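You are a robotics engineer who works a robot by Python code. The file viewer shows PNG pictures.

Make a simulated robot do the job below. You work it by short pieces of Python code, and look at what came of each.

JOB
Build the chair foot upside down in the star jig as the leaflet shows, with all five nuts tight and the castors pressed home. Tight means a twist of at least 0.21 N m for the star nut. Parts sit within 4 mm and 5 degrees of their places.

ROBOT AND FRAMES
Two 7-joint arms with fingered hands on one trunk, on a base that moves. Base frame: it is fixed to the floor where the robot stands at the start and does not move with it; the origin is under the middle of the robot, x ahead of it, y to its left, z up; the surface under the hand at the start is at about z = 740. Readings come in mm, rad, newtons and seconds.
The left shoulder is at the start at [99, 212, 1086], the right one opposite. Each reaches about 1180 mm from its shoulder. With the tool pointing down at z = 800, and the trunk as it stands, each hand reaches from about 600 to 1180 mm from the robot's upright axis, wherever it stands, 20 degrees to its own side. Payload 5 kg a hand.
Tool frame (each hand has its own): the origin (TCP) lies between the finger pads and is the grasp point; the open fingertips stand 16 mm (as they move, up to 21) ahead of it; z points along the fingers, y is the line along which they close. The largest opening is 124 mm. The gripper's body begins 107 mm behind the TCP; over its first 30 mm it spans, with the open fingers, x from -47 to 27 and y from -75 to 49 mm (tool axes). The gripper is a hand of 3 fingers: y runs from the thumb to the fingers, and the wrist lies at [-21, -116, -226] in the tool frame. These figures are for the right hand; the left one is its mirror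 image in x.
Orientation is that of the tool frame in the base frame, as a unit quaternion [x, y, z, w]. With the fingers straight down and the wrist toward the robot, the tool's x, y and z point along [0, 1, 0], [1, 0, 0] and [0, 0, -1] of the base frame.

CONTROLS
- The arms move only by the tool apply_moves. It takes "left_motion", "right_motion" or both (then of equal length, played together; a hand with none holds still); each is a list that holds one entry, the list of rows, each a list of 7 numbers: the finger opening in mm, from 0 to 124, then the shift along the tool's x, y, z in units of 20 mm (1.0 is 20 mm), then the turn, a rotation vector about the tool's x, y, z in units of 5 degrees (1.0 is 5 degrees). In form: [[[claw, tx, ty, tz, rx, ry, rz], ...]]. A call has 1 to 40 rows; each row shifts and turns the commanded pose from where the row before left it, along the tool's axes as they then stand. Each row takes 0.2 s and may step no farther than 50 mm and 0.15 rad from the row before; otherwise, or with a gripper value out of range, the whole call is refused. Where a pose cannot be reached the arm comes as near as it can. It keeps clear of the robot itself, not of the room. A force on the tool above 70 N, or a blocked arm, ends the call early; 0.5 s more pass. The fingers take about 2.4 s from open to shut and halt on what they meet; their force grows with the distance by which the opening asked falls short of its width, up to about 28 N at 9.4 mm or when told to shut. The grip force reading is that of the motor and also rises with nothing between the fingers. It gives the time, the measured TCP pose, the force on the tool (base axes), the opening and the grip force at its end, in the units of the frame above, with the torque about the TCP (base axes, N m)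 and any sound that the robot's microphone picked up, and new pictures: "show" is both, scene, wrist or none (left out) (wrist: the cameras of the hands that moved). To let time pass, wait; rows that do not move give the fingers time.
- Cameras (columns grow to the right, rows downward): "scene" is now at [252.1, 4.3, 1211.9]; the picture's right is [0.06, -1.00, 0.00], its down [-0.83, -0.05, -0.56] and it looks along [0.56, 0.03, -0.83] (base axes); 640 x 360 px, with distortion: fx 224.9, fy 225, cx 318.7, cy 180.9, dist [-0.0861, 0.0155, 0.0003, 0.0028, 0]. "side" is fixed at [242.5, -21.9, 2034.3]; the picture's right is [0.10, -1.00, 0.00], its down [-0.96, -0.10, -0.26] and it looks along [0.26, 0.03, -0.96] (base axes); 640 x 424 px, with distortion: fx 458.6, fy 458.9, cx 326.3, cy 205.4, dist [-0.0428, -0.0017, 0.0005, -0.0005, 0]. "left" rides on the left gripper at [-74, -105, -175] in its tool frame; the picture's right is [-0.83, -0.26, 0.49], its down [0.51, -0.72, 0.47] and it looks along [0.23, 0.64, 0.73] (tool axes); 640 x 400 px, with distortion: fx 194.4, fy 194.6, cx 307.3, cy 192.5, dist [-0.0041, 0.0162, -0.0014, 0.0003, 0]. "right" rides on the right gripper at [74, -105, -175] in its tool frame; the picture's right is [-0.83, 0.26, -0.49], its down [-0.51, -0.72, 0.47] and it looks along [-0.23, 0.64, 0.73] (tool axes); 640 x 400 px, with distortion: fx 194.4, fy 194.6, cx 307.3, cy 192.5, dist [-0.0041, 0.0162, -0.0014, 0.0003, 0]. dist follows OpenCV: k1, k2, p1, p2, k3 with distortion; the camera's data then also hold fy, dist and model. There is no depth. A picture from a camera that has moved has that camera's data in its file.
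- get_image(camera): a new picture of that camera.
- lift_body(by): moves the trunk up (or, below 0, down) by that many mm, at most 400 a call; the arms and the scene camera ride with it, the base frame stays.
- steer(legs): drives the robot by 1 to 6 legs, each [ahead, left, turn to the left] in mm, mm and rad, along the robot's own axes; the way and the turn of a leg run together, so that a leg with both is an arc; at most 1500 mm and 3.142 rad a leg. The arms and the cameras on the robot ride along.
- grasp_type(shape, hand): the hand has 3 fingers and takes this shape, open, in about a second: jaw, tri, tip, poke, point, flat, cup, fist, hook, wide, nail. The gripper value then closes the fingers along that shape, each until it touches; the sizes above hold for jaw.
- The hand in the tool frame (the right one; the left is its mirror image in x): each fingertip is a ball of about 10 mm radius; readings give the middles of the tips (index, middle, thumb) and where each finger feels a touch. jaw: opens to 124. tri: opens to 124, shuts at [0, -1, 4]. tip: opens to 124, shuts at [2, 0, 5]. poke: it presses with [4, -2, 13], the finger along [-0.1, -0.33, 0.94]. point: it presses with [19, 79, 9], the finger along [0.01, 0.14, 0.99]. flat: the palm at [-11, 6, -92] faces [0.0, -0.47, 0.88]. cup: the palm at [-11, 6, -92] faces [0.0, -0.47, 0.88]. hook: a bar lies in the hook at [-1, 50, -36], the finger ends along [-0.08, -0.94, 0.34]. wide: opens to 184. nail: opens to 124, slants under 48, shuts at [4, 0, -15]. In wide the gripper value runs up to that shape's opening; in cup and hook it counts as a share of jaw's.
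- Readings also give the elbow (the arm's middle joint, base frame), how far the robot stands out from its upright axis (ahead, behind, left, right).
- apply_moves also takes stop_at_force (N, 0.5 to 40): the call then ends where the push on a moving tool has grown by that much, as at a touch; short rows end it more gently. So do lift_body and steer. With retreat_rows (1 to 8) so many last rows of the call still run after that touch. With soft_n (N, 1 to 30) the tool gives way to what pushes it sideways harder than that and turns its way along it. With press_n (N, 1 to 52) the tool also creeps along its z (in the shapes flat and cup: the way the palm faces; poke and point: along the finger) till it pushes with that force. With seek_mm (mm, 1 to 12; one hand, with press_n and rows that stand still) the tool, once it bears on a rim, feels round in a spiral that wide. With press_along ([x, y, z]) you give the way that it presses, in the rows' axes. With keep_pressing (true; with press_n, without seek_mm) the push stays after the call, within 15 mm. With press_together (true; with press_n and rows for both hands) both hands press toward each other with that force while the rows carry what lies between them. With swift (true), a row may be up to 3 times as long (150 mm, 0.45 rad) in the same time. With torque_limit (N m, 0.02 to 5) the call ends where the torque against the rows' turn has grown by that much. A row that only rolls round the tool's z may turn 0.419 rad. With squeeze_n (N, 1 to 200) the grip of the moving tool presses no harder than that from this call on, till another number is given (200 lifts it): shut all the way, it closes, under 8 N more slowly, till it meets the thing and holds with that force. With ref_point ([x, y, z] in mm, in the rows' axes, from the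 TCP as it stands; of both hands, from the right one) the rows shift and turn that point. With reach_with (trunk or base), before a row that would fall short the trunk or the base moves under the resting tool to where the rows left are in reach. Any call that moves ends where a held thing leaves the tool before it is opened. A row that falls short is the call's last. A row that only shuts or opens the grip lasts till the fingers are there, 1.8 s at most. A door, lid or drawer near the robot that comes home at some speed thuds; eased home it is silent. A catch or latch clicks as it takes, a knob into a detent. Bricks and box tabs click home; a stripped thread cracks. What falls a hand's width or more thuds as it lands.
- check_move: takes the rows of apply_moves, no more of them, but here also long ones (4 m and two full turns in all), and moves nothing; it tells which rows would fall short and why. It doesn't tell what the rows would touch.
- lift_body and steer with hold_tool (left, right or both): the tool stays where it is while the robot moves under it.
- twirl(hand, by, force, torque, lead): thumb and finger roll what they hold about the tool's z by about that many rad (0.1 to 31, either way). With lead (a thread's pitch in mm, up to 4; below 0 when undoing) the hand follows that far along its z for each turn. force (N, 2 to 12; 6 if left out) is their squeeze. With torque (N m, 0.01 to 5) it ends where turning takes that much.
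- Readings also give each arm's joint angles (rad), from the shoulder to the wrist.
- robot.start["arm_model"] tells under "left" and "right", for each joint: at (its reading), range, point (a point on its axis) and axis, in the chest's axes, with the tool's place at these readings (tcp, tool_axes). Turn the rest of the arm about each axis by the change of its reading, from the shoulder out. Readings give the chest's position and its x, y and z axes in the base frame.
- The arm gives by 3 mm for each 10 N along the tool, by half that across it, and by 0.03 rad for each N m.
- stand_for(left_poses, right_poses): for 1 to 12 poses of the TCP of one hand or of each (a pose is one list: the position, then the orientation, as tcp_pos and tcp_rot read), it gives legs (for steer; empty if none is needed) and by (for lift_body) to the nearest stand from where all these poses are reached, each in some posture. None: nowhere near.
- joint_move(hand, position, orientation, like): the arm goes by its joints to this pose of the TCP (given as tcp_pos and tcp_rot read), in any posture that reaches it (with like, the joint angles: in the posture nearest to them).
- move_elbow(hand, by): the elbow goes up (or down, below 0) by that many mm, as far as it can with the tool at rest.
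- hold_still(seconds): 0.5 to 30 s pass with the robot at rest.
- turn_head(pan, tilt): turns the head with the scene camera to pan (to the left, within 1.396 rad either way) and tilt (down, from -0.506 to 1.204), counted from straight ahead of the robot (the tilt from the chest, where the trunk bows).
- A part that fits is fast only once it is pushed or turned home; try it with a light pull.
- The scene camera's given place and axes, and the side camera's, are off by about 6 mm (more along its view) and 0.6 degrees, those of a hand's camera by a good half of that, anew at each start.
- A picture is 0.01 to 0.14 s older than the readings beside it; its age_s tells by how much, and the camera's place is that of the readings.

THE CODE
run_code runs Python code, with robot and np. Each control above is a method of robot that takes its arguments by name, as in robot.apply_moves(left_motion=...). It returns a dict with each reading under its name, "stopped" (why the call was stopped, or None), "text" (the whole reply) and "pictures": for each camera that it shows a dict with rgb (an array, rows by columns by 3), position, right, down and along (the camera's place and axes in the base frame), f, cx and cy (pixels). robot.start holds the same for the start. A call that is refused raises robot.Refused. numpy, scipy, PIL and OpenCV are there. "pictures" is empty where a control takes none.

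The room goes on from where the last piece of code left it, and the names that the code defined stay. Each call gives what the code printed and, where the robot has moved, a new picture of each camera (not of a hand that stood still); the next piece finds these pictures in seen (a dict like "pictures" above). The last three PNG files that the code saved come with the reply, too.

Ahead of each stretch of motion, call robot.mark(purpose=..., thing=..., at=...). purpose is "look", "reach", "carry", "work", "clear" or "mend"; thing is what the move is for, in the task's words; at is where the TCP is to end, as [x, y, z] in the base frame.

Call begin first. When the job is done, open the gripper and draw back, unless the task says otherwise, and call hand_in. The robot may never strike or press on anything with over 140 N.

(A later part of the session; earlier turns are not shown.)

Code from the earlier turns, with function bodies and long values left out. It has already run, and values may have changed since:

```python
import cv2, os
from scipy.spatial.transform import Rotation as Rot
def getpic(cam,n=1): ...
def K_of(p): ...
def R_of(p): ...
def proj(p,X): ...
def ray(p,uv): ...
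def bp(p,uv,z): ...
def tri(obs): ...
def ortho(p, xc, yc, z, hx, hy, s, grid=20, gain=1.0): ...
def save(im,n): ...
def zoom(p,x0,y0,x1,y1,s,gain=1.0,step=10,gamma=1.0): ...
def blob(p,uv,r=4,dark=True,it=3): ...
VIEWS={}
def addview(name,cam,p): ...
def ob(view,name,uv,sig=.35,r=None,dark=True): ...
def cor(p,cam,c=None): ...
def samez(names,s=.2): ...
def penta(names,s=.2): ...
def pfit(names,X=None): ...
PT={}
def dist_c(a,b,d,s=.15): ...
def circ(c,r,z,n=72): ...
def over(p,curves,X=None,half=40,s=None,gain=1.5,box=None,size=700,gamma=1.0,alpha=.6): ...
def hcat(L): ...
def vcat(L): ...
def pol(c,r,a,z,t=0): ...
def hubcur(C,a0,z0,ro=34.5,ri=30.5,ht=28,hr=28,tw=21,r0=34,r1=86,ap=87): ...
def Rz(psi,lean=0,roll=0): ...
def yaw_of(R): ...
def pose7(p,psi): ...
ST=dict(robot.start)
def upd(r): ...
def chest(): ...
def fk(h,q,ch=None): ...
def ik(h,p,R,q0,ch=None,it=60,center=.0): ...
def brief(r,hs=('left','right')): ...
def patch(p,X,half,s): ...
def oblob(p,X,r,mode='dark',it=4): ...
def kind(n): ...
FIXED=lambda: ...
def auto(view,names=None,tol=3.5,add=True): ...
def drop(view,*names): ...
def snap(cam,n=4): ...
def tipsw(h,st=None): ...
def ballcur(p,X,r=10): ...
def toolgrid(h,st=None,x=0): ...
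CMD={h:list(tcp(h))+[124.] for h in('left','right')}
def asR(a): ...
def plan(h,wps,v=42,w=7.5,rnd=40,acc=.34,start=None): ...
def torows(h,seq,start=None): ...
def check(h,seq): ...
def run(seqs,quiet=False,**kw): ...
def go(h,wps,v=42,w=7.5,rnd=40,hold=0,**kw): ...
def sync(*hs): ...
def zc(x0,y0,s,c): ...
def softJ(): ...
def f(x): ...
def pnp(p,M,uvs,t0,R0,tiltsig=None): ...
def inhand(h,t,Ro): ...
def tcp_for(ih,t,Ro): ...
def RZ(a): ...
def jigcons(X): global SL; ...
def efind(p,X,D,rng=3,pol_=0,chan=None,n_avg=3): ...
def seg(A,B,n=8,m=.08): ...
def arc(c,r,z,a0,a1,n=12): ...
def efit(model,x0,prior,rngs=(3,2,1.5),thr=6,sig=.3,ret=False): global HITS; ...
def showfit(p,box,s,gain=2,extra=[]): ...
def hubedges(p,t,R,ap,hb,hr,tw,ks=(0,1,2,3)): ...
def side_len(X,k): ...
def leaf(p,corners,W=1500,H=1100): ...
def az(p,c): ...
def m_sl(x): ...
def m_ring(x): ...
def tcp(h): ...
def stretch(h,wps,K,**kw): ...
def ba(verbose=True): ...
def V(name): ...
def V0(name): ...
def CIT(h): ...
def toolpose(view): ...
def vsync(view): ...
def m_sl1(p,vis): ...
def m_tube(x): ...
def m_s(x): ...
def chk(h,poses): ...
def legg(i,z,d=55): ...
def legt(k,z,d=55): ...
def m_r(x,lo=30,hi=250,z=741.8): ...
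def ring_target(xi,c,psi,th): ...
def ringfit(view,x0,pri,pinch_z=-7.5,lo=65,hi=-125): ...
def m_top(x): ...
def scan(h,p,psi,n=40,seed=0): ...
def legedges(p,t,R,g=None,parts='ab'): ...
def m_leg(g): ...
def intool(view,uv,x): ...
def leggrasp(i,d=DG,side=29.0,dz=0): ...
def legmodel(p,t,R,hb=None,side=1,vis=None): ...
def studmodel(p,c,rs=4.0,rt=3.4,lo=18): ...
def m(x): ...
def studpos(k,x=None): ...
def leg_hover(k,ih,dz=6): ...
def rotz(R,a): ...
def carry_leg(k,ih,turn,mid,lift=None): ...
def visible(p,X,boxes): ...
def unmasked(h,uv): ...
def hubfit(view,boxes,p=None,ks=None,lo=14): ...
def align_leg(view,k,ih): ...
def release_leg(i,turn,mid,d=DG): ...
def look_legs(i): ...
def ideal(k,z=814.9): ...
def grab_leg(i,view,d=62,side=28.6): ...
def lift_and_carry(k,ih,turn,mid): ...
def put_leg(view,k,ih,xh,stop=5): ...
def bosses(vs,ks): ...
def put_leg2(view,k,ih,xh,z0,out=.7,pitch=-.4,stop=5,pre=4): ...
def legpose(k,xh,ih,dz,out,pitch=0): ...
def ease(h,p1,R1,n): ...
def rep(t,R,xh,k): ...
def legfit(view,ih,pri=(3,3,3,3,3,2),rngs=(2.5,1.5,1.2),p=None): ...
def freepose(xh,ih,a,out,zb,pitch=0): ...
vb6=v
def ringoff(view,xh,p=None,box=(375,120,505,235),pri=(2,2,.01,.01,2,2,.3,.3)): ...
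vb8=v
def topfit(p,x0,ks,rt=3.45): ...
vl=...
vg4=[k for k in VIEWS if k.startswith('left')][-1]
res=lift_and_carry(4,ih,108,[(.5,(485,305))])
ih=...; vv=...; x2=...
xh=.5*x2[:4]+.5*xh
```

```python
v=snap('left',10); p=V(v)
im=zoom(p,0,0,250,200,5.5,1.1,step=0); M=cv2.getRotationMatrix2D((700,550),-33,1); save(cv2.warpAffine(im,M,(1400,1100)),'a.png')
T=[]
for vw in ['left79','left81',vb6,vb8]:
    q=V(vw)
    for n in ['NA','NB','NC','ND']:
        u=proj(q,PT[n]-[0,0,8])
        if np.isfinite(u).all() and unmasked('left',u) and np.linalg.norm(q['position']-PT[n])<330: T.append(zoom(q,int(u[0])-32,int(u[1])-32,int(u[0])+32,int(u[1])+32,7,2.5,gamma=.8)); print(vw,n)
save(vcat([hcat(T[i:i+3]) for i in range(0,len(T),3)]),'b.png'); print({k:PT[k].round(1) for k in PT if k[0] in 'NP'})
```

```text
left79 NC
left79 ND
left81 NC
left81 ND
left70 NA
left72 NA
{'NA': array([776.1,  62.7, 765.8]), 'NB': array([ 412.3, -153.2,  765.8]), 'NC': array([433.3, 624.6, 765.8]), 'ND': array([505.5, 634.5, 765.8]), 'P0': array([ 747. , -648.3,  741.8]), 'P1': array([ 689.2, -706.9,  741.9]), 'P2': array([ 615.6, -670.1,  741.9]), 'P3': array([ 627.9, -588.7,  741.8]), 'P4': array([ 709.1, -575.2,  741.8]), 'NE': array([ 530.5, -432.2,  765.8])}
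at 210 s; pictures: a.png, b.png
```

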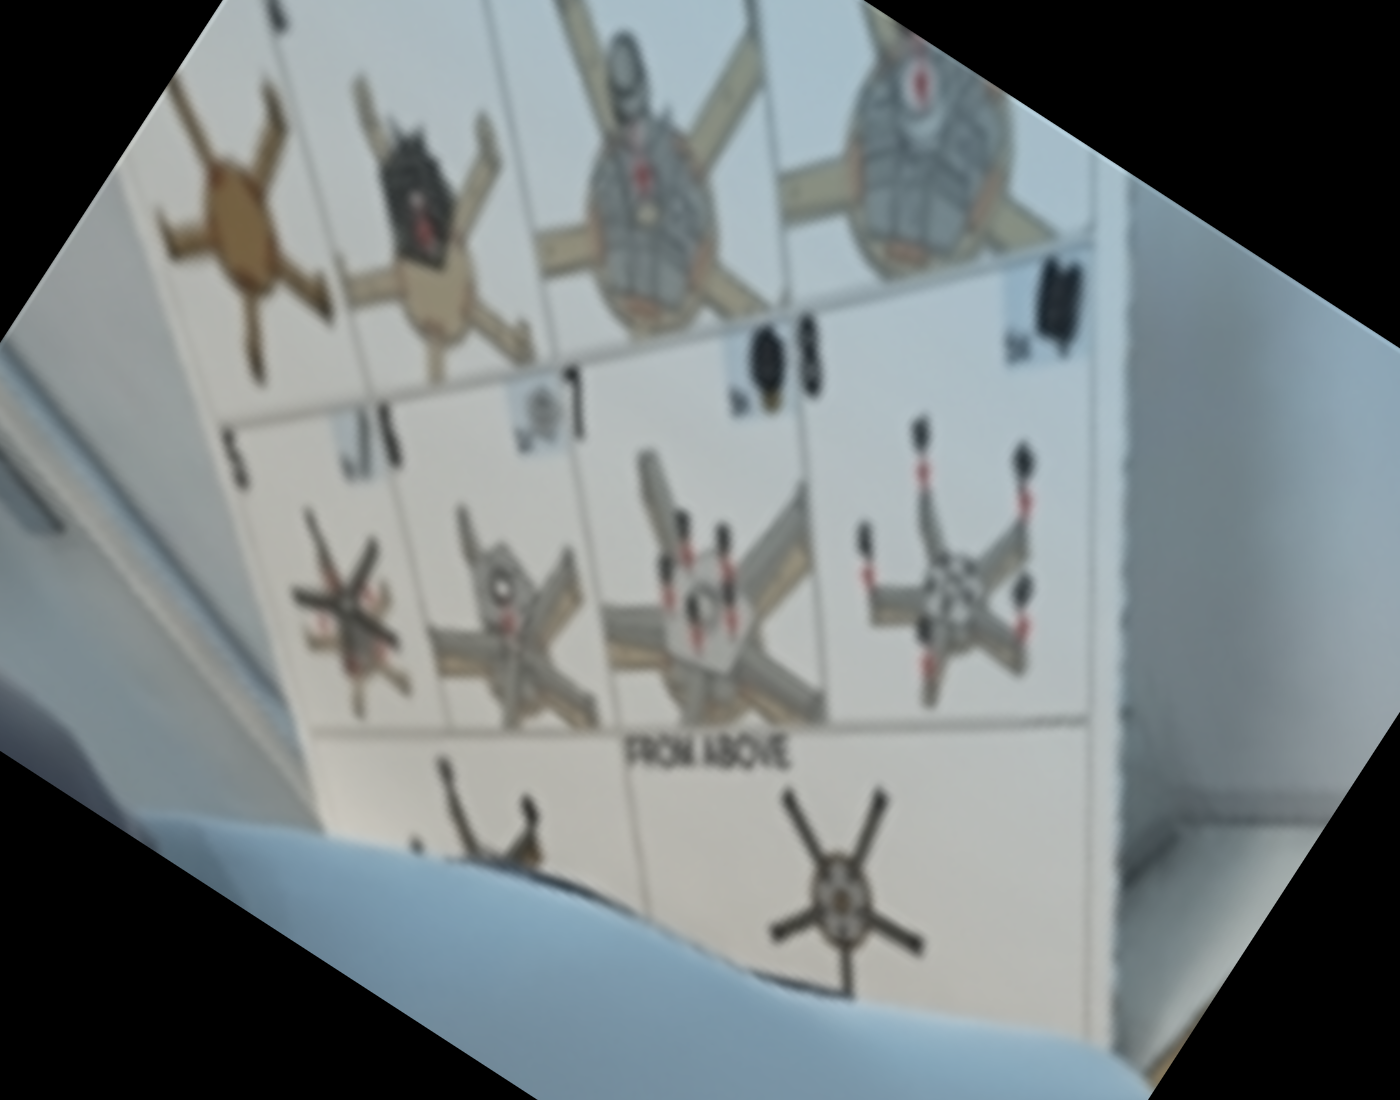

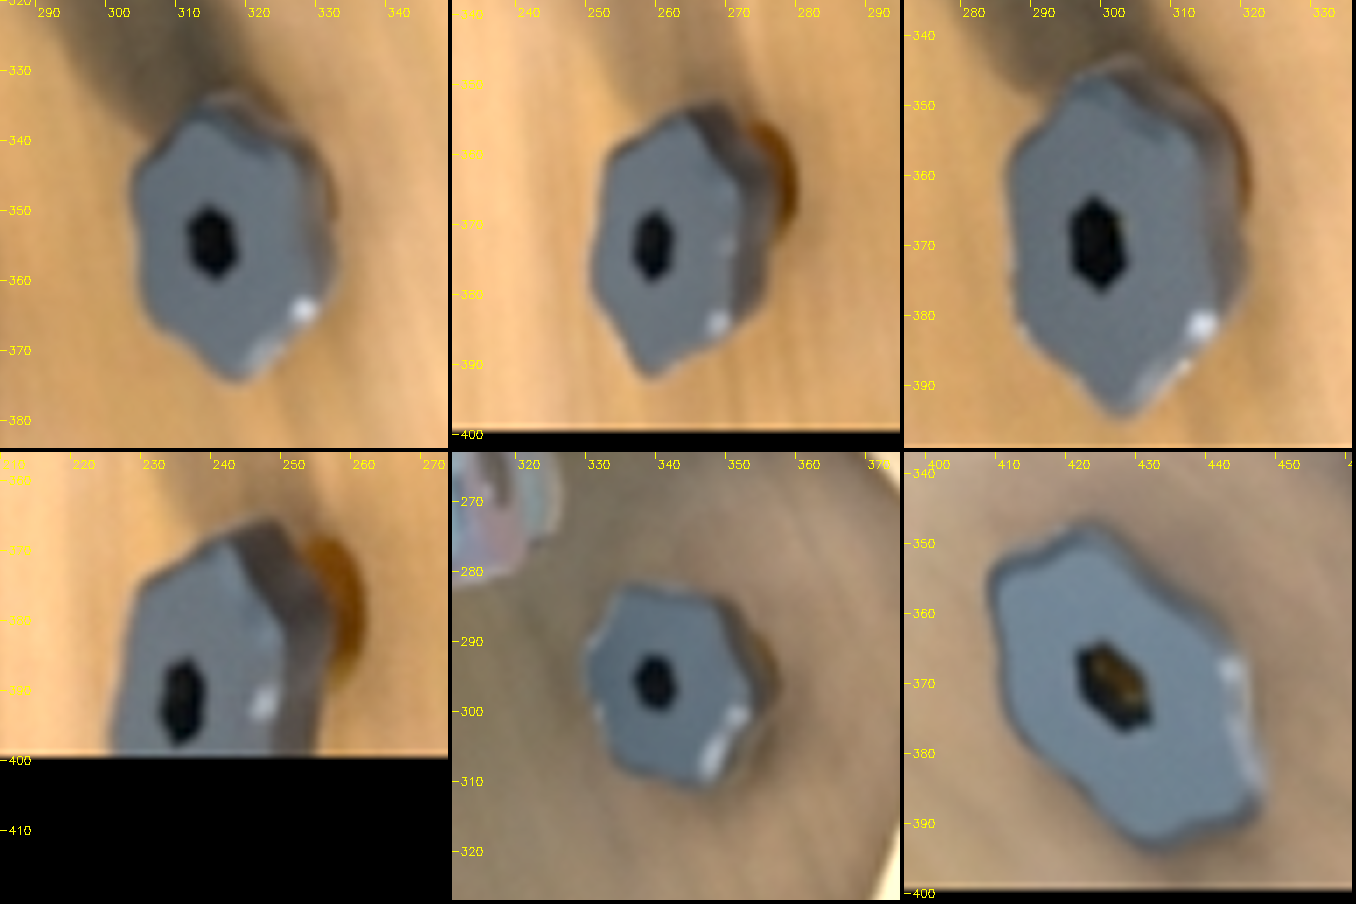

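```python
def rect(p,c,z,half=25,s=8,gain=2.5,gamma=.8):
    g=np.arange(-half,half,1/s); U,W=np.meshgrid(g,g)   # image up = +x, right = -y
    X=np.stack([c[0]-W,c[1]-U,z+0*U],-1).reshape(-1,3); uv=proj(p,X).reshape(*U.shape,2).astype(np.float32)
    im=cv2.remap(p.get('f32',p['rgb']).astype(np.float32),np.nan_to_num(uv[...,0],nan=-5),np.nan_to_num(uv[...,1],nan=-5),cv2.INTER_CUBIC)
    return (255*np.clip(im*gain/255,0,1)**gamma).astype(np.uint8)
def nutshape(th,a,r0=16.,r1=1.2): return r0+r1*np.cos(6*(th-np.radians(a)))
def nutcurve(c,a,z,th,r0,r1):
    r=nutshape(th,a,r0,r1); X=np.stack([c[0]+r*np.cos(th),c[1]+r*np.sin(th),z+0*th],1)
    r2=nutshape(th+.01,a,r0,r1); D=np.stack([c[0]+r2*np.cos(th+.01),c[1]+r2*np.sin(th+.01),z+0*th],1)-X
    return X,D/np.linalg.norm(D,axis=1,keepdims=True)
T=[]
for vw,n in [('left79','NC'),('left81','NC'),('left79','ND'),('left70','NA'),('left72','NA'),(vv,'NA')]:
    q=V(vw); c=oblob(q,PT[n],8)[0]; im=rect(q,c,765.8).copy(); print(vw,n,c.round(1),q['position'].round(0))
    for r in(5,15,17): cv2.circle(im,(200,200),r*8,(0,255,0),1)
    T.append(im)
save(vcat([hcat(T[:3]),hcat(T[3:])]),'a.png')
print([ (k,V(k)['position'].round(0).tolist()) for k in VIEWS if k.startswith('right') or k[0]=='R'])
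```

```text
left79 NC [432.  624.2 765.8] [314. 582. 994.]
left81 NC [433.3 623.6 765.8] [316. 579. 957.]
left79 ND [504.2 634.3 765.8] [314. 582. 994.]
left70 NA [775.9  62.9 765.8] [644.  85. 986.]
left72 NA [776.7  61.3 765.8] [ 698.   54. 1021.]
left82 NA [774.7  63.6 765.8] [ 531.    6. 1035.]
[('right0', [637.0, -29.0, 1168.0]), ('right3', [825.0, -211.0, 1029.0]), ('right6', [818.0, -210.0, 940.0]), ('right7', [819.0, -210.0, 940.0]), ('right8', [812.0, -199.0, 1003.0]), ('right9', [517.0, 47.0, 975.0]), ('right12', [520.0, 49.0, 953.0]), ('right13', [520.0, 46.0, 953.0]), ('right14', [520.0, 46.0, 1038.0]), ('right16', [499.0, -378.0, 982.0]), ('right22', [498.0, -373.0, 932.0]), ('right23', [499.0, -374.0, 934.0]), ('right24', [498.0, -374.0, 942.0]), ('right25', [529.0, -370.0, 966.0]), ('right27', [531.0, -367.0, 913.0]), ('right28', [529.0, -368.0, 912.0]), ('right29', [530.0, -368.0, 953.0]), ('right31', [517.0, 32.0, 984.0]), ('right34', [524.0, 33.0, 975.0]), ('right36', [525.0, 33.0, 975.0]), ('right39', [625.0, -511.0, 1011.0])]
at 210 s; pictures: a.png
```

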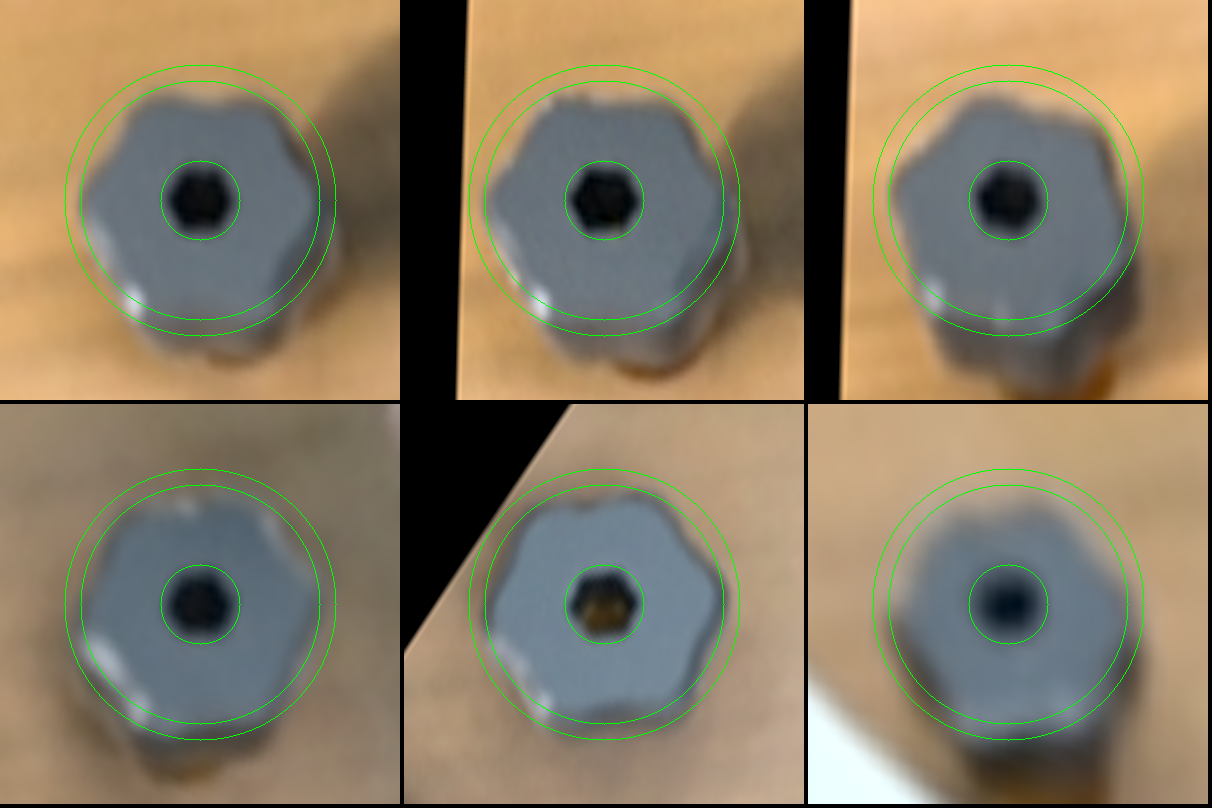

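```python
vp=snap('right',8); p=V(vp)
C=np.mean([PT['P%d'%i] for i in range(5)],0); print(C, tcp('right')[0], ST['right_joint angles'], ST['right_elbow'])
u=proj(p,C); print(u)
cur=[circ(C,35,757),circ(C,30,757),circ(C,35,742)]+[(circ(PT['P%d'%i],4.75,742,20),3) for i in range(5)]
save(over(p,cur,box=(190,110,420,320),size=1300,gain=1.3),'a.png')
save(rect(p,C,742,125,4,1.4,1),'b.png')
```

```text
[ 677.76835481 -637.85987091  741.83412663] [ 670.3 -630.5  833.6] [0.604, 1.201, -0.347, 1.691, 0.663, -1.098, 1.002] [128.1, -655.0, 1108.6]
[281.35646288 245.92296128]
at 210 s; pictures: a.png, b.png
```

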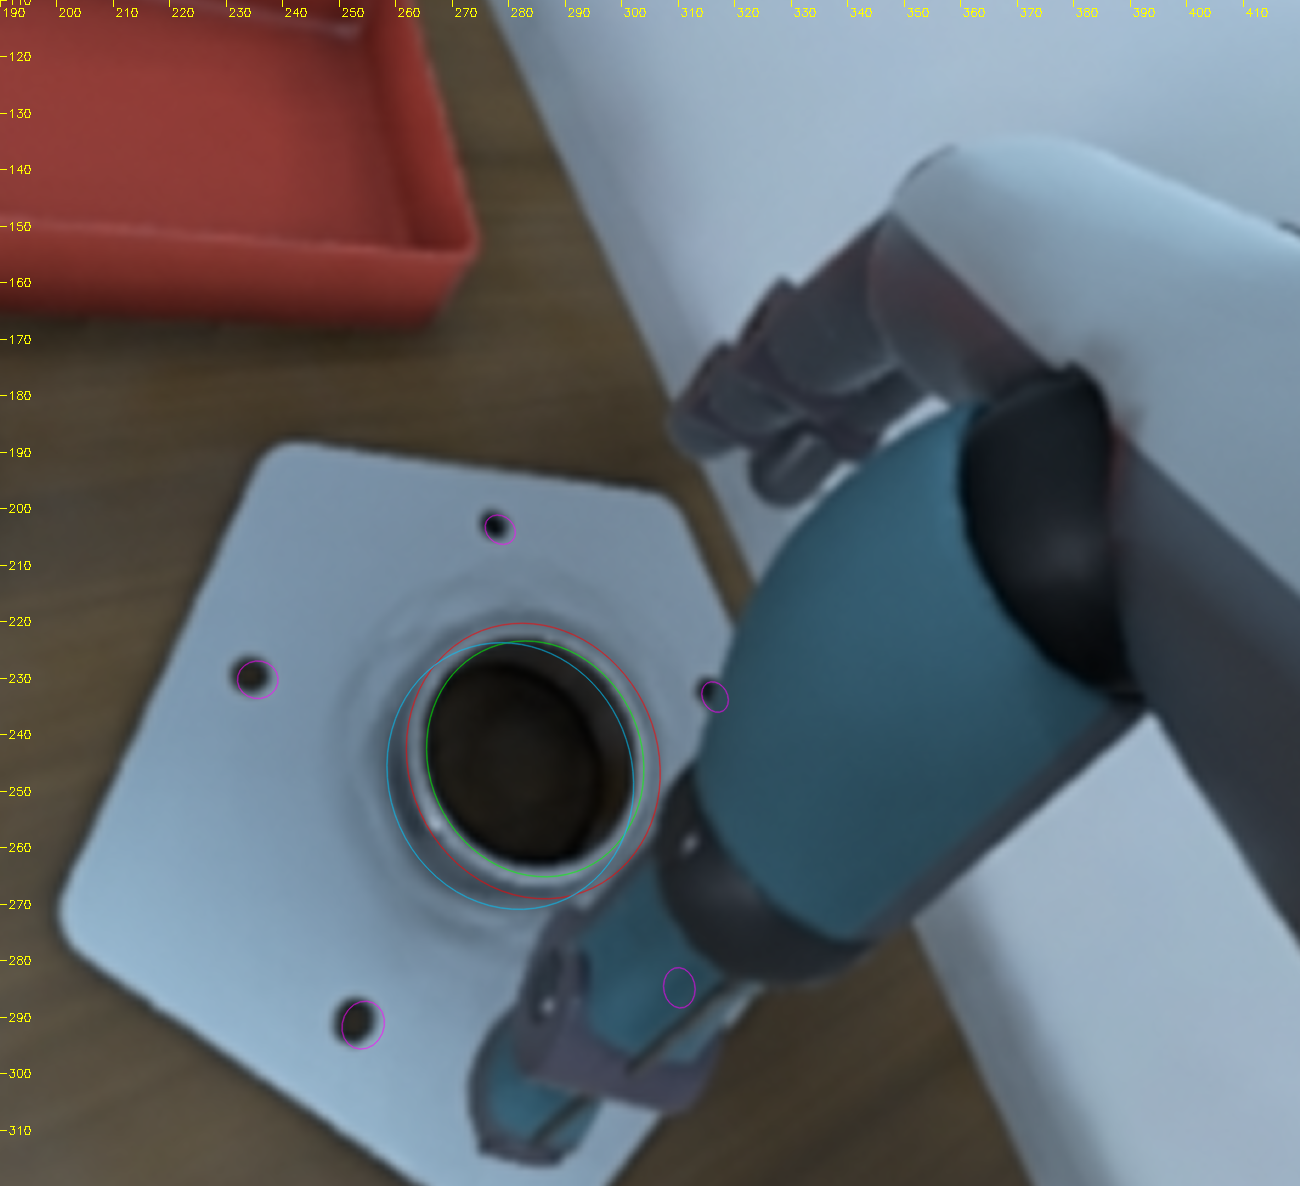

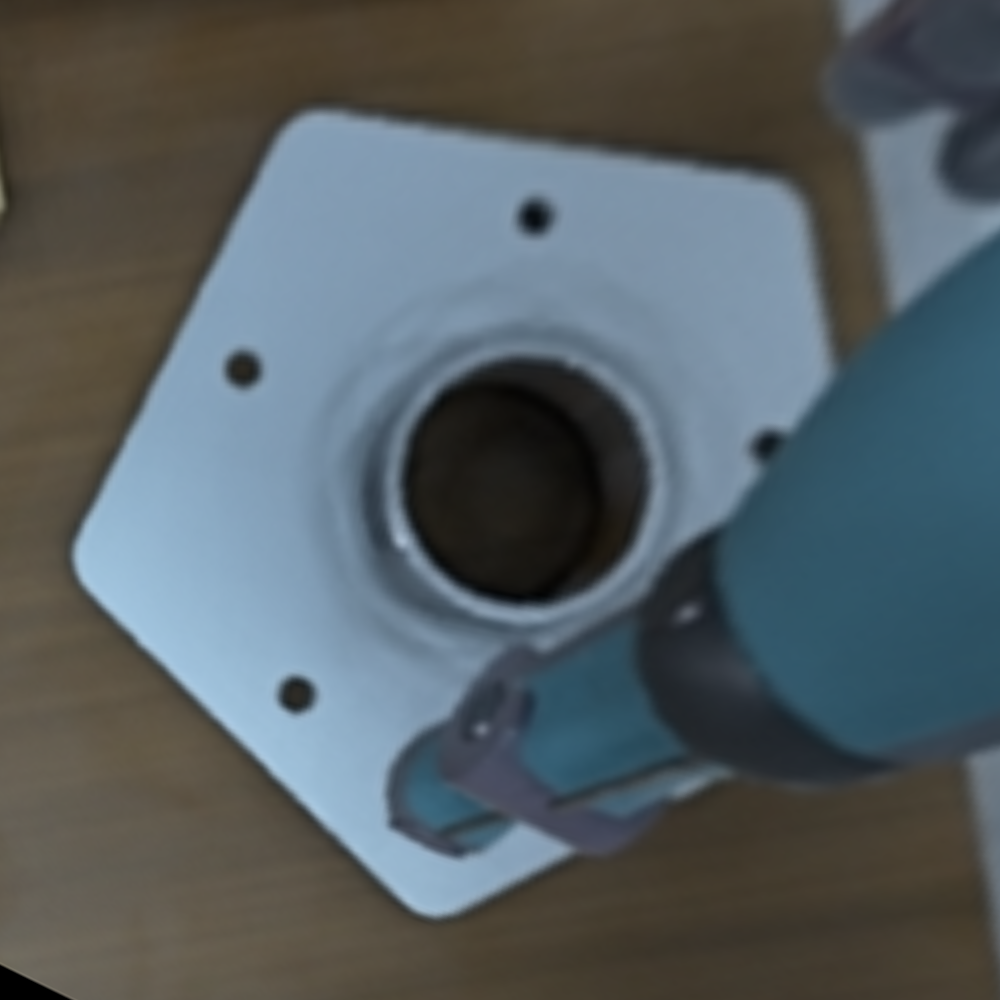

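```python
PM=dict(ap=89.5,rh=4.4,ri=30.,ro=34.,hc=17.)
def platemodel(p,t,R,h='right',M=None,hm=None):
    M=M or PM; L=[]
    def add(X,D,o={}):
        Xw=t+R.apply(X); uv=proj(p,Xw); ok=np.array([np.isfinite(u).all() and (hm or unmasked)(h,u) for u in uv])
        L.append((p,Xw,R.apply(D),o,ok))
    for k in range(5):
        add(*arc(pol([0,0],70,72*k,0),M['rh'],0,0,330,12),dict(n_avg=1))
        add(*seg(pol([0,0],M['ap'],72*k,0,-55),pol([0,0],M['ap'],72*k,0,55),12,0))
    add(*arc([0,0],M['ri'],M['hc'],0,345,24))
    return L
def masked(model,x0):
    oks=[l[4] for l in model(x0)]
    return lambda x:[(p,X[ok],D[ok],o) for (p,X,D,o,_),ok in zip(model(x),oks) if ok.any()]
def hm_open(h,u): return unmasked(h,u) and cv2.pointPolygonTest(np.array([[270,320],[272,290],[288,268],[305,252],[318,222],[345,185],[420,185],[420,330]],np.float32),(float(u[0]),float(u[1])),True)<-2
def m(x): return platemodel(p,np.array([x[0],x[1],x[2]]),RZ(x[3]),M=dict(ap=x[4],rh=x[5],ri=x[6],hc=x[7]),hm=hm_open)
x0=np.array([678.5,-636.5,742,-8.4,89.5,4.4,30.5,17])
x=efit(masked(m,x0),x0,[3,3,2,2,3,1,2,5],(3,2,1.5,1.2)); xp=x
save(showfit(p,(190,170,350,330),8,1.3,[(circ(x,34,x[2]+x[7]),2),(circ(x,34,x[2]),4)]),'a.png')
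```

```text
efit n 84 med 0.09 out 0 x [ 679.02 -636.04  742.57   -8.53   88.35    4.19   29.24   15.7 ] sd [0.13 0.21 0.54 0.08 0.16 0.08 0.16 0.48]
at 210 s; pictures: a.png
```

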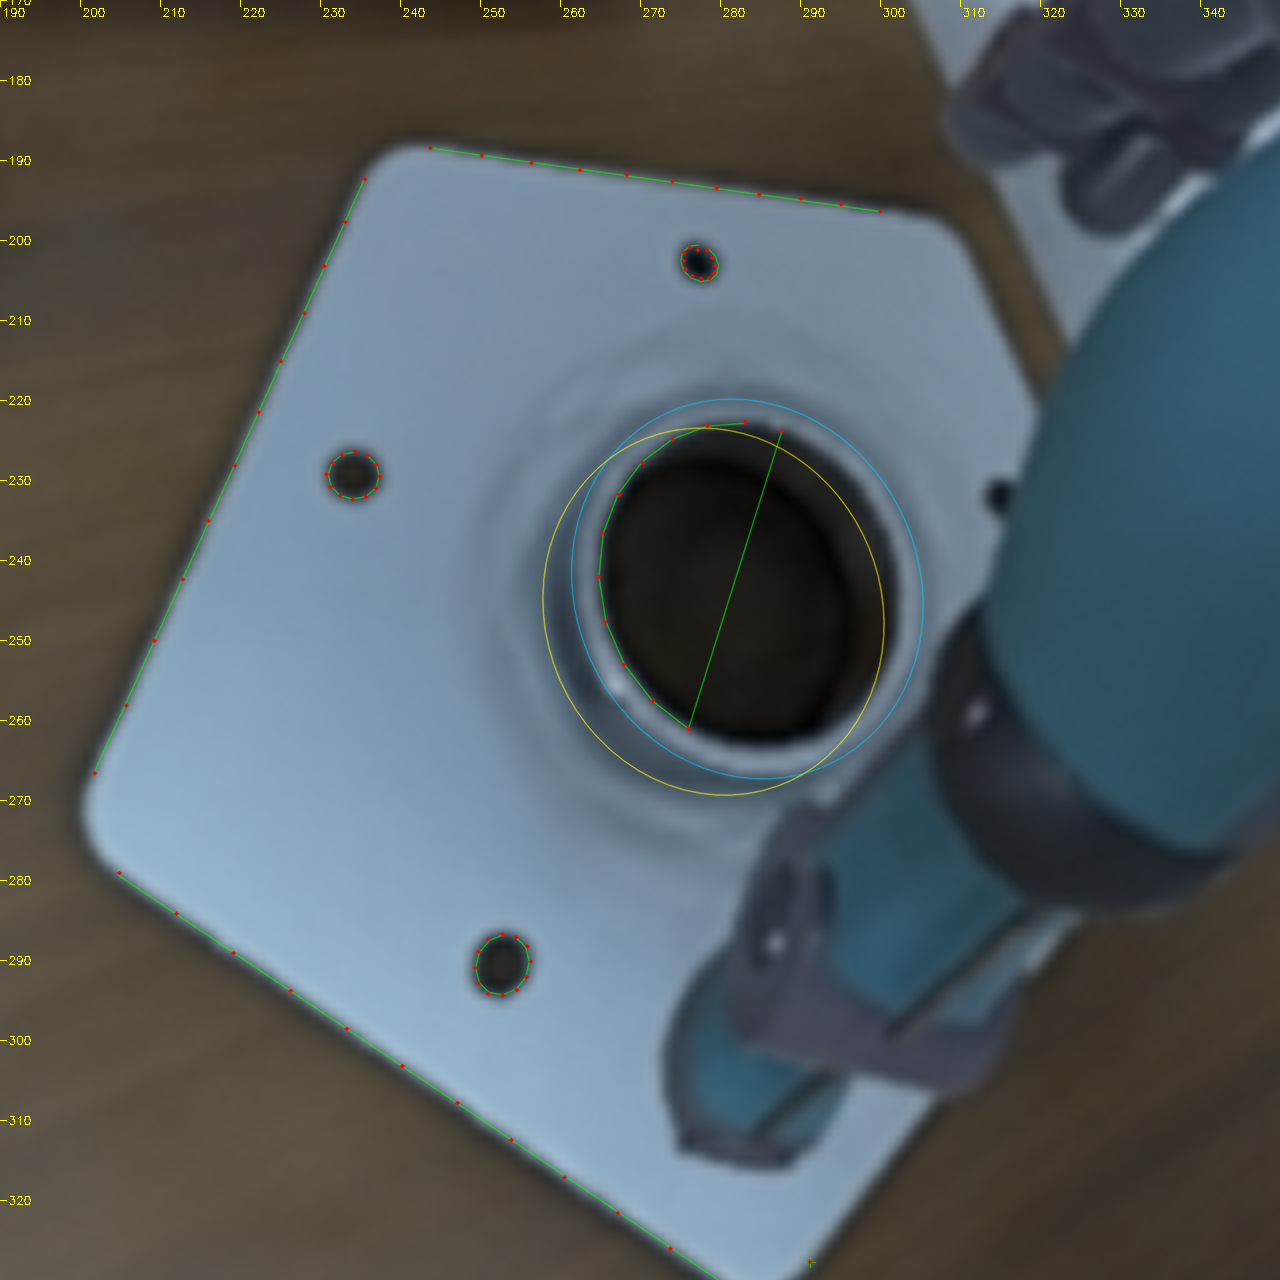

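```python
PM=dict(ap=88.35,rh=4.2,ri=29.3,ro=34.,hc=15.7)
print(chk('left',[((577,114,858),28),((433,624,800),-60),((433,624,764),-60),((433,624,850),-60),((595,54,850),15),((595,54,822),15),((595,54,822),-25),((595,54,860),-25),((505,634,800),-67),((505,634,764),-67),((677,41,850),-45),((677,41,822),-85),((776,63,830),-114),((776,63,764),-114),((690,-40,850),-117),((690,-40,822),-157)]))
print(chk('right',[((680,-634,759),-35),((680,-634,850),-35),((627,-8,850),18.6),((627,-8,813),18.6),((627,-8,870),18.6),((520,-437,800),20),((520,-437,764),20),((616,-77,850),10),((616,-77,822),-30)]))
print(chk('right',[((680,-634,850),-35),((627,-8,850),90.6),((627,-8,813),90.6),((627,-8,870),90.6),((520,-437,800),90),((520,-437,764),90),((616,-77,850),160),((616,-77,822),120),((412,-153,850),100),((412,-153,764),100),((558,-19,850),100),((558,-19,822),60)]))
T=[]
for vw in ['right9','right14','right16','right25','right29','right31','right36',vp,'left72']:
    q=V(vw)
    for n in ['NB','NE']:
        u=proj(q,PT[n])
        if np.isfinite(u).all() and unmasked(VIEWS[vw][0],u) and np.linalg.norm(q['position']-PT[n])<420:
            im=rect(q,PT[n],765.8,40,4).copy(); cv2.putText(im,vw+n,(5,15),0,.5,(0,255,0),1); T.append(im)
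save(vcat([hcat(T[i:i+4]) for i in range(0,len(T),4)]),'a.png')
```

```text
18 rows: every row is in reach
10 rows: every row is in reach
15 rows: every row is in reach
at 210 s; pictures: scene, side, a.png
```

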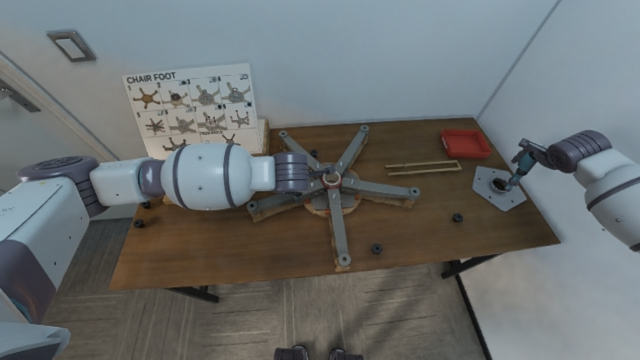

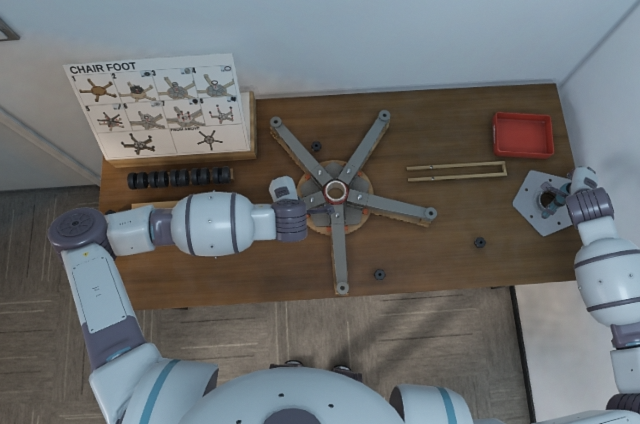

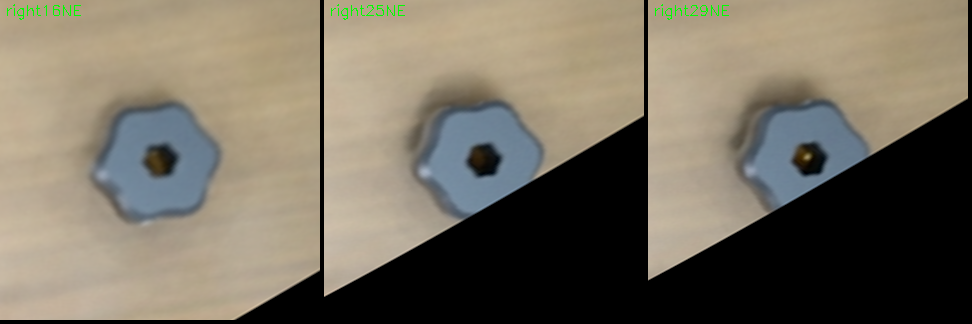

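```python
release_leg(None,0,None)
vsync(vp)
gR=Rz(-35); gp=np.array([xp[0],xp[1],759.6])+gR.apply([2,0,0])
sr=plan('right',[(gp+[0,0,30],gR,90,14),(gp,gR,84,7)],rnd=10)
p,R,g=CMD['left']; hl=np.array([433,624,803.])
sl=plan('left',[(p+[0,0,68],None,62,20),([500,380,858],Rz(-16),None),(hl+[0,0,40],Rz(-60),None),(hl,None,None,14)],v=40,w=7.8,rnd=[28,90,22])
print(len(sl),len(sr),check('left',sl).split('\n')[0],check('right',sr).split('\n')[0])
robot.mark(purpose='reach',thing='plate (right hand), star nut (left hand)',at=gp.tolist())
sr=[tuple(CMD['right'])]*(len(sl)-len(sr))+sr
r=run({'left':sl,'right':sr})
vp2=snap('right',4); vs=snap('side',4); bosses(vs,[0,1,2,3,4])
save(zoom(V(vp2),190,130,420,330,5,1.3),'a.png')
```

```text
open 57.2 [0.0, -0.5, 0.3] [[-9.5, 37.5, 5.3], [14.9, 37.2, 4.5], [0.1, -41.1, 2.6]]
vsync [1.5 0.9 0.6] [-0.19  0.13 -0.07]
22 9 every row is in reach every row is in reach
t 216.7 stopped None
left [433.7 625.6 800.6] yaw -59.87 tilt [ 0.06 -0.22] F [0.0, -0.7, -0.2] T [-0.01, -0.02, -0.01] gap 60.8 gf 0.0
   q [1.393, 1.688, -1.635, 1.665, 2.436, -0.784, -1.66] elb [40.3, 689.8, 1291.3] tips [[-8.9, 40.5, 5.4], [14.8, 39.9, 5.9], [0.3, -41.6, 3.7]]
right [ 679.8 -634.9  760.7] yaw -35.23 tilt [0.05 0.15] F [0.4, -0.1, 0.5] T [-0.05, -0.04, -0.01] gap 81.9 gf 0.1
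   q [0.602, 1.098, -0.382, 1.576, 0.574, -1.009, 0.983] elb [137.2, -634.3, 1063.9] tips [[7.8, 51.2, 4.9], [-14.9, 51.5, 4.9], [-0.1, -53.1, 3.2]]
   err [ 0.7  1.6 -2.4] [-0.22 -0.06  0.13]
   err [-0.37 -0.5   1.1 ] [ 0.15 -0.05 -0.23]
    ['right_touch: [-, [-10.3, 51.2, 14.8], -]', "left joints allow a turn about the tool's z of: [2.269, -0.698]", "right joints allow a turn about the tool's z of: [1.571, -3.316]"]
boss 0 off [-0.1 -0.9] 11.2
boss 1 off [ 0.8 -2.8] 10.5
boss 2 off [ 2.5 -2. ] 9.7
boss 3 off [ 1.9 -0.1] 10.2
boss 4 off [-1.5 -1.9] 10.6
at 217 s; pictures: scene, right, left, side, a.png
```

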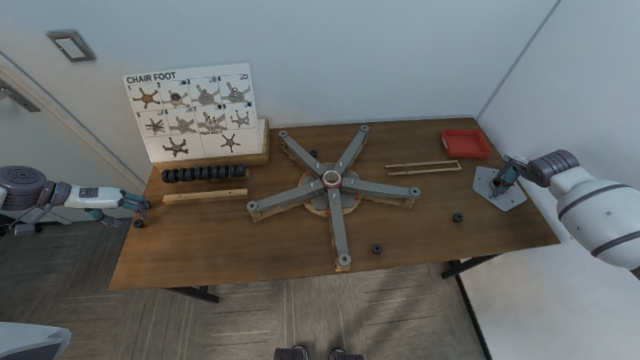

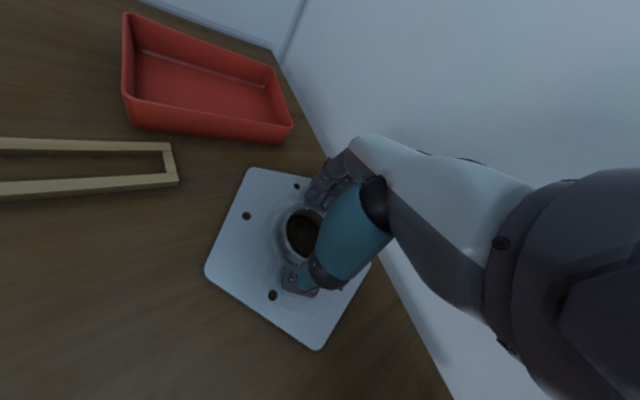

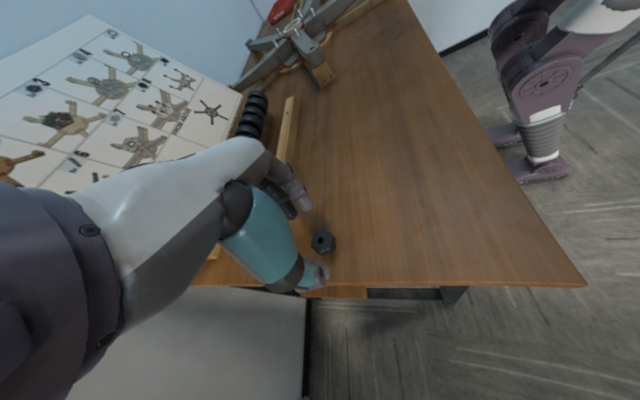

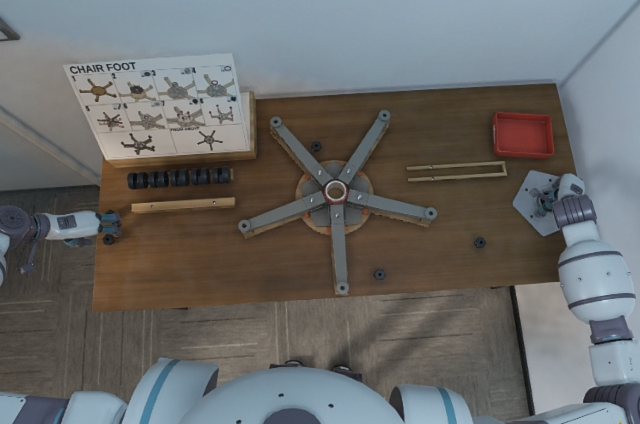

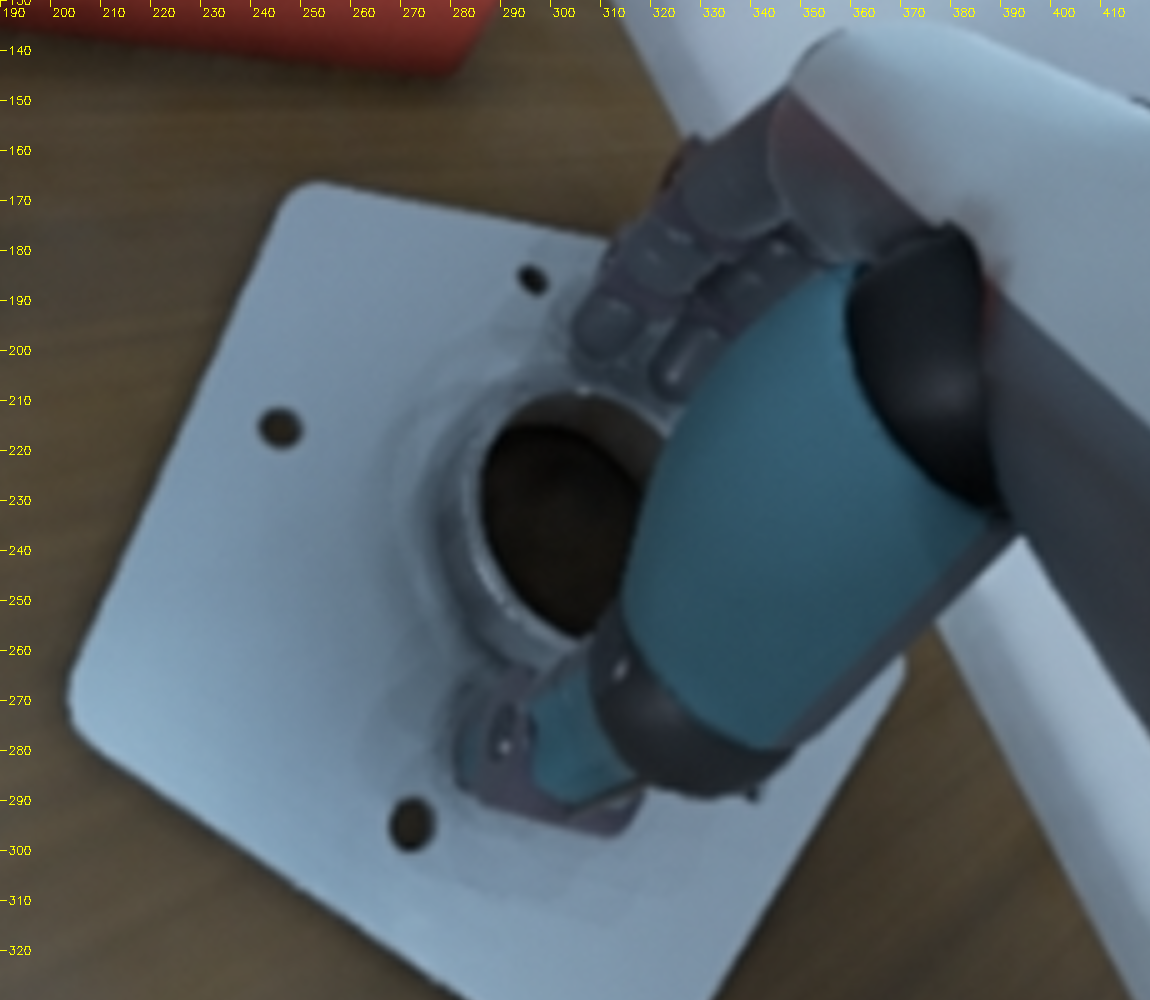

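```python
p=V(vp2)
HP=np.array([[278,300],[278,266],[300,256],[312,250],[318,214],[303,206],[302,190],[322,160],[420,130],[420,270],[345,296]],np.float32)
def hm_plate(h,u): return 8<u[0]<632 and 8<u[1]<392 and cv2.pointPolygonTest(HP,(float(u[0]),float(u[1])),True)<-1.5
def m(x): return platemodel(p,np.array([x[0],x[1],x[2]]),RZ(x[3]),M=dict(ap=x[4],rh=x[5],ri=x[6],hc=x[7]),hm=hm_plate)
x0=xp.copy()
x=efit(masked(m,x0),x0,[3,3,3,2,1,1,1,3],(3,2,1.5,1.2))
save(showfit(p,(190,150,390,360),6,1.8,[(circ(x,34,x[2]+x[7]),2),(circ(x,34,x[2]),4),(circ(x,46,x[2]),3)]+[(t_,5) for t_ in tipsw('right')]),'a.png')
tp,tR=toolpose(vp2); print(tp,tR.inv().apply(x[:3]-tp))
```

```text
efit n 85 med 0.10 out 0 x [ 680.34 -637.16  741.96   -8.69   88.22    4.41   29.3    15.72] sd [0.08 0.16 0.29 0.06 0.12 0.06 0.18 0.42]
[ 681.93517822 -634.95218367  760.02697752] [-2.78947904 -0.02252524 18.05402675]
at 217 s; pictures: a.png
```

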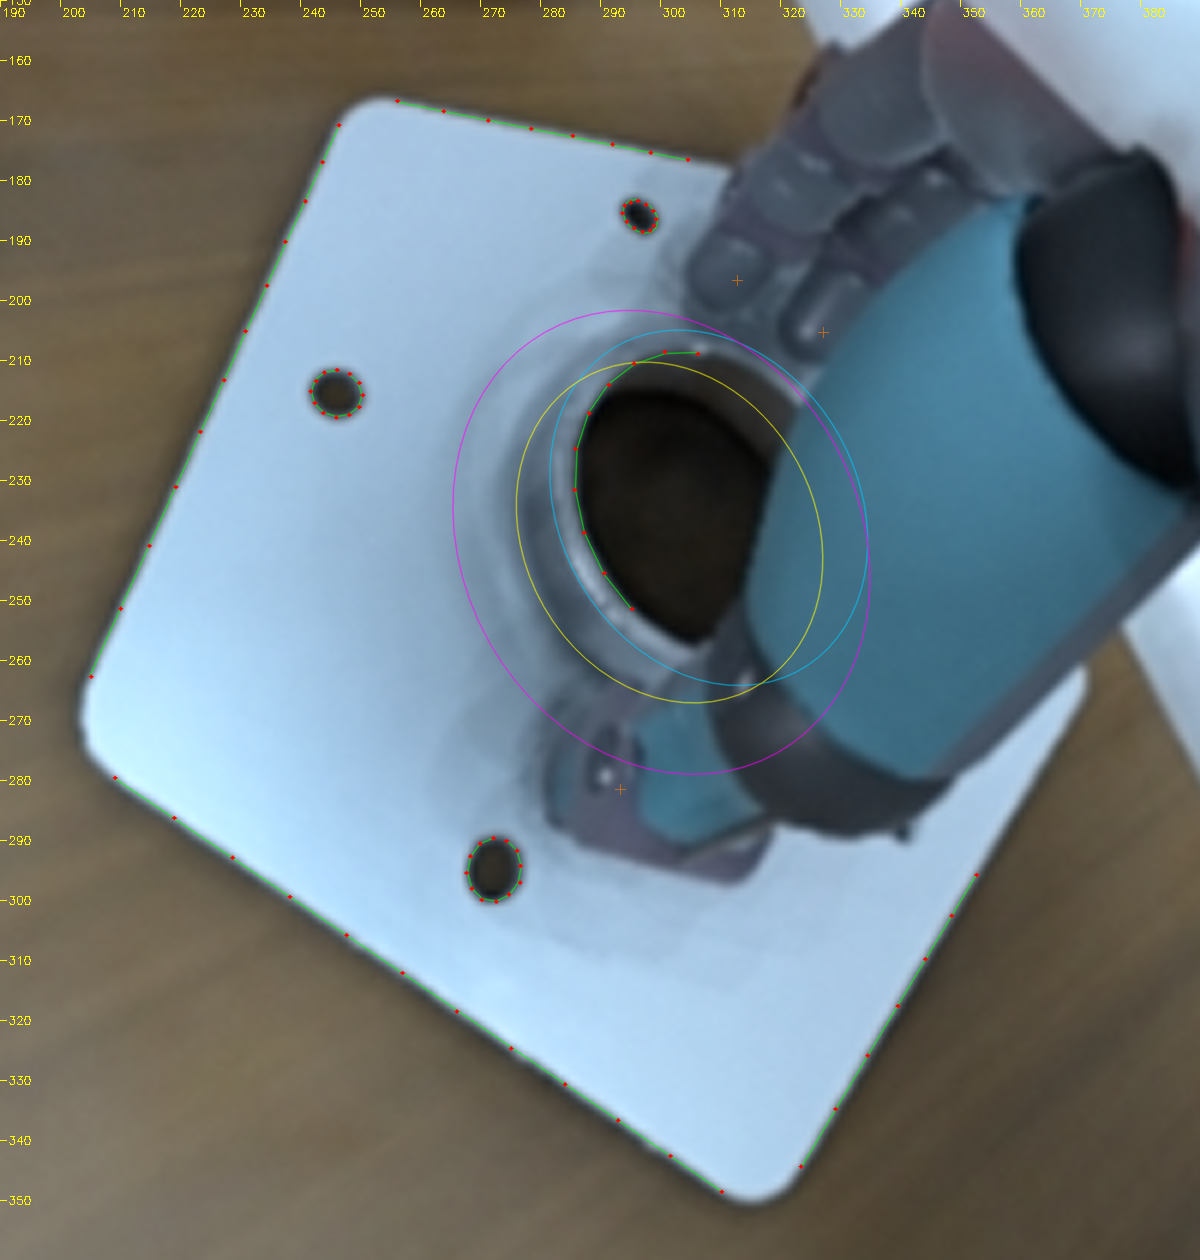

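```python
PM=dict(ap=88.25,rh=4.4,ri=29.3,ro=34.,hc=15.7)
ihp=(tR.inv().apply(x[:3]-tp),tR.inv()*RZ(x[3]))
p_,R_,_=CMD['right']
robot.mark(purpose='reach',thing='plate',at=p_.tolist())
r=run({'right':[(p_,R_,0)]*2},squeeze_n=200)
def platefit(view,ih,pri=(3,3,3,3,3,2),rngs=(4,2.5,1.5,1.2)):
    p=V(view); tp,tR=toolpose(view); t0=tp+tR.apply(ih[0]); R0=tR*ih[1]
    P=lambda x:(t0+x[:3],Rot.from_rotvec(np.radians(x[3:]))*R0)
    m=lambda x:platemodel(p,*P(x),hm=hm_plate)
    x=efit(masked(m,np.zeros(6)),np.zeros(6),pri,rngs); t,R=P(x)
    print('plate',t.round(2),R.as_euler('ZYX',degrees=True).round(2))
    return t,R,(tR.inv().apply(t-tp),tR.inv()*R),p
v=snap('right',4); t,R,ihp,q=platefit(v,ihp); save(showfit(q,(190,150,390,360),5,1.8),'a.png'); vp3=v
```

```text
t 218.5 stopped None
right [ 679.6 -634.4  760.5] yaw -35.23 tilt [0.05 0.15] F [-1.6, 0.2, 1.3] T [0.01, -0.06, -0.04] gap 53.8 gf 28.2
   q [0.602, 1.098, -0.382, 1.578, 0.574, -1.007, 0.984] elb [137.2, -634.3, 1063.9] tips [[9.1, 36.6, 5.2], [-15.6, 37.5, 5.1], [0.4, -39.2, 4.2]]
   err [-0.57 -0.    0.9 ] [ 0.15 -0.05 -0.23]
    ['right_touch: [[6.6, 31.0, 5.7], [-14.0, 29.5, 4.7], [-0.7, -30.9, 2.9]]', "right joints allow a turn about the tool's z of: [1.571, -3.316]"]
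efit n 83 med 0.12 out 0 x [ 0.61 -0.94  0.06  0.05 -0.    0.28] sd [0.07 0.08 0.16 0.24 0.11 0.07]
plate [ 680.6  -637.54  741.84] [-8.42 -0.03  0.08]
at 218 s; pictures: scene, right, side, a.png
```

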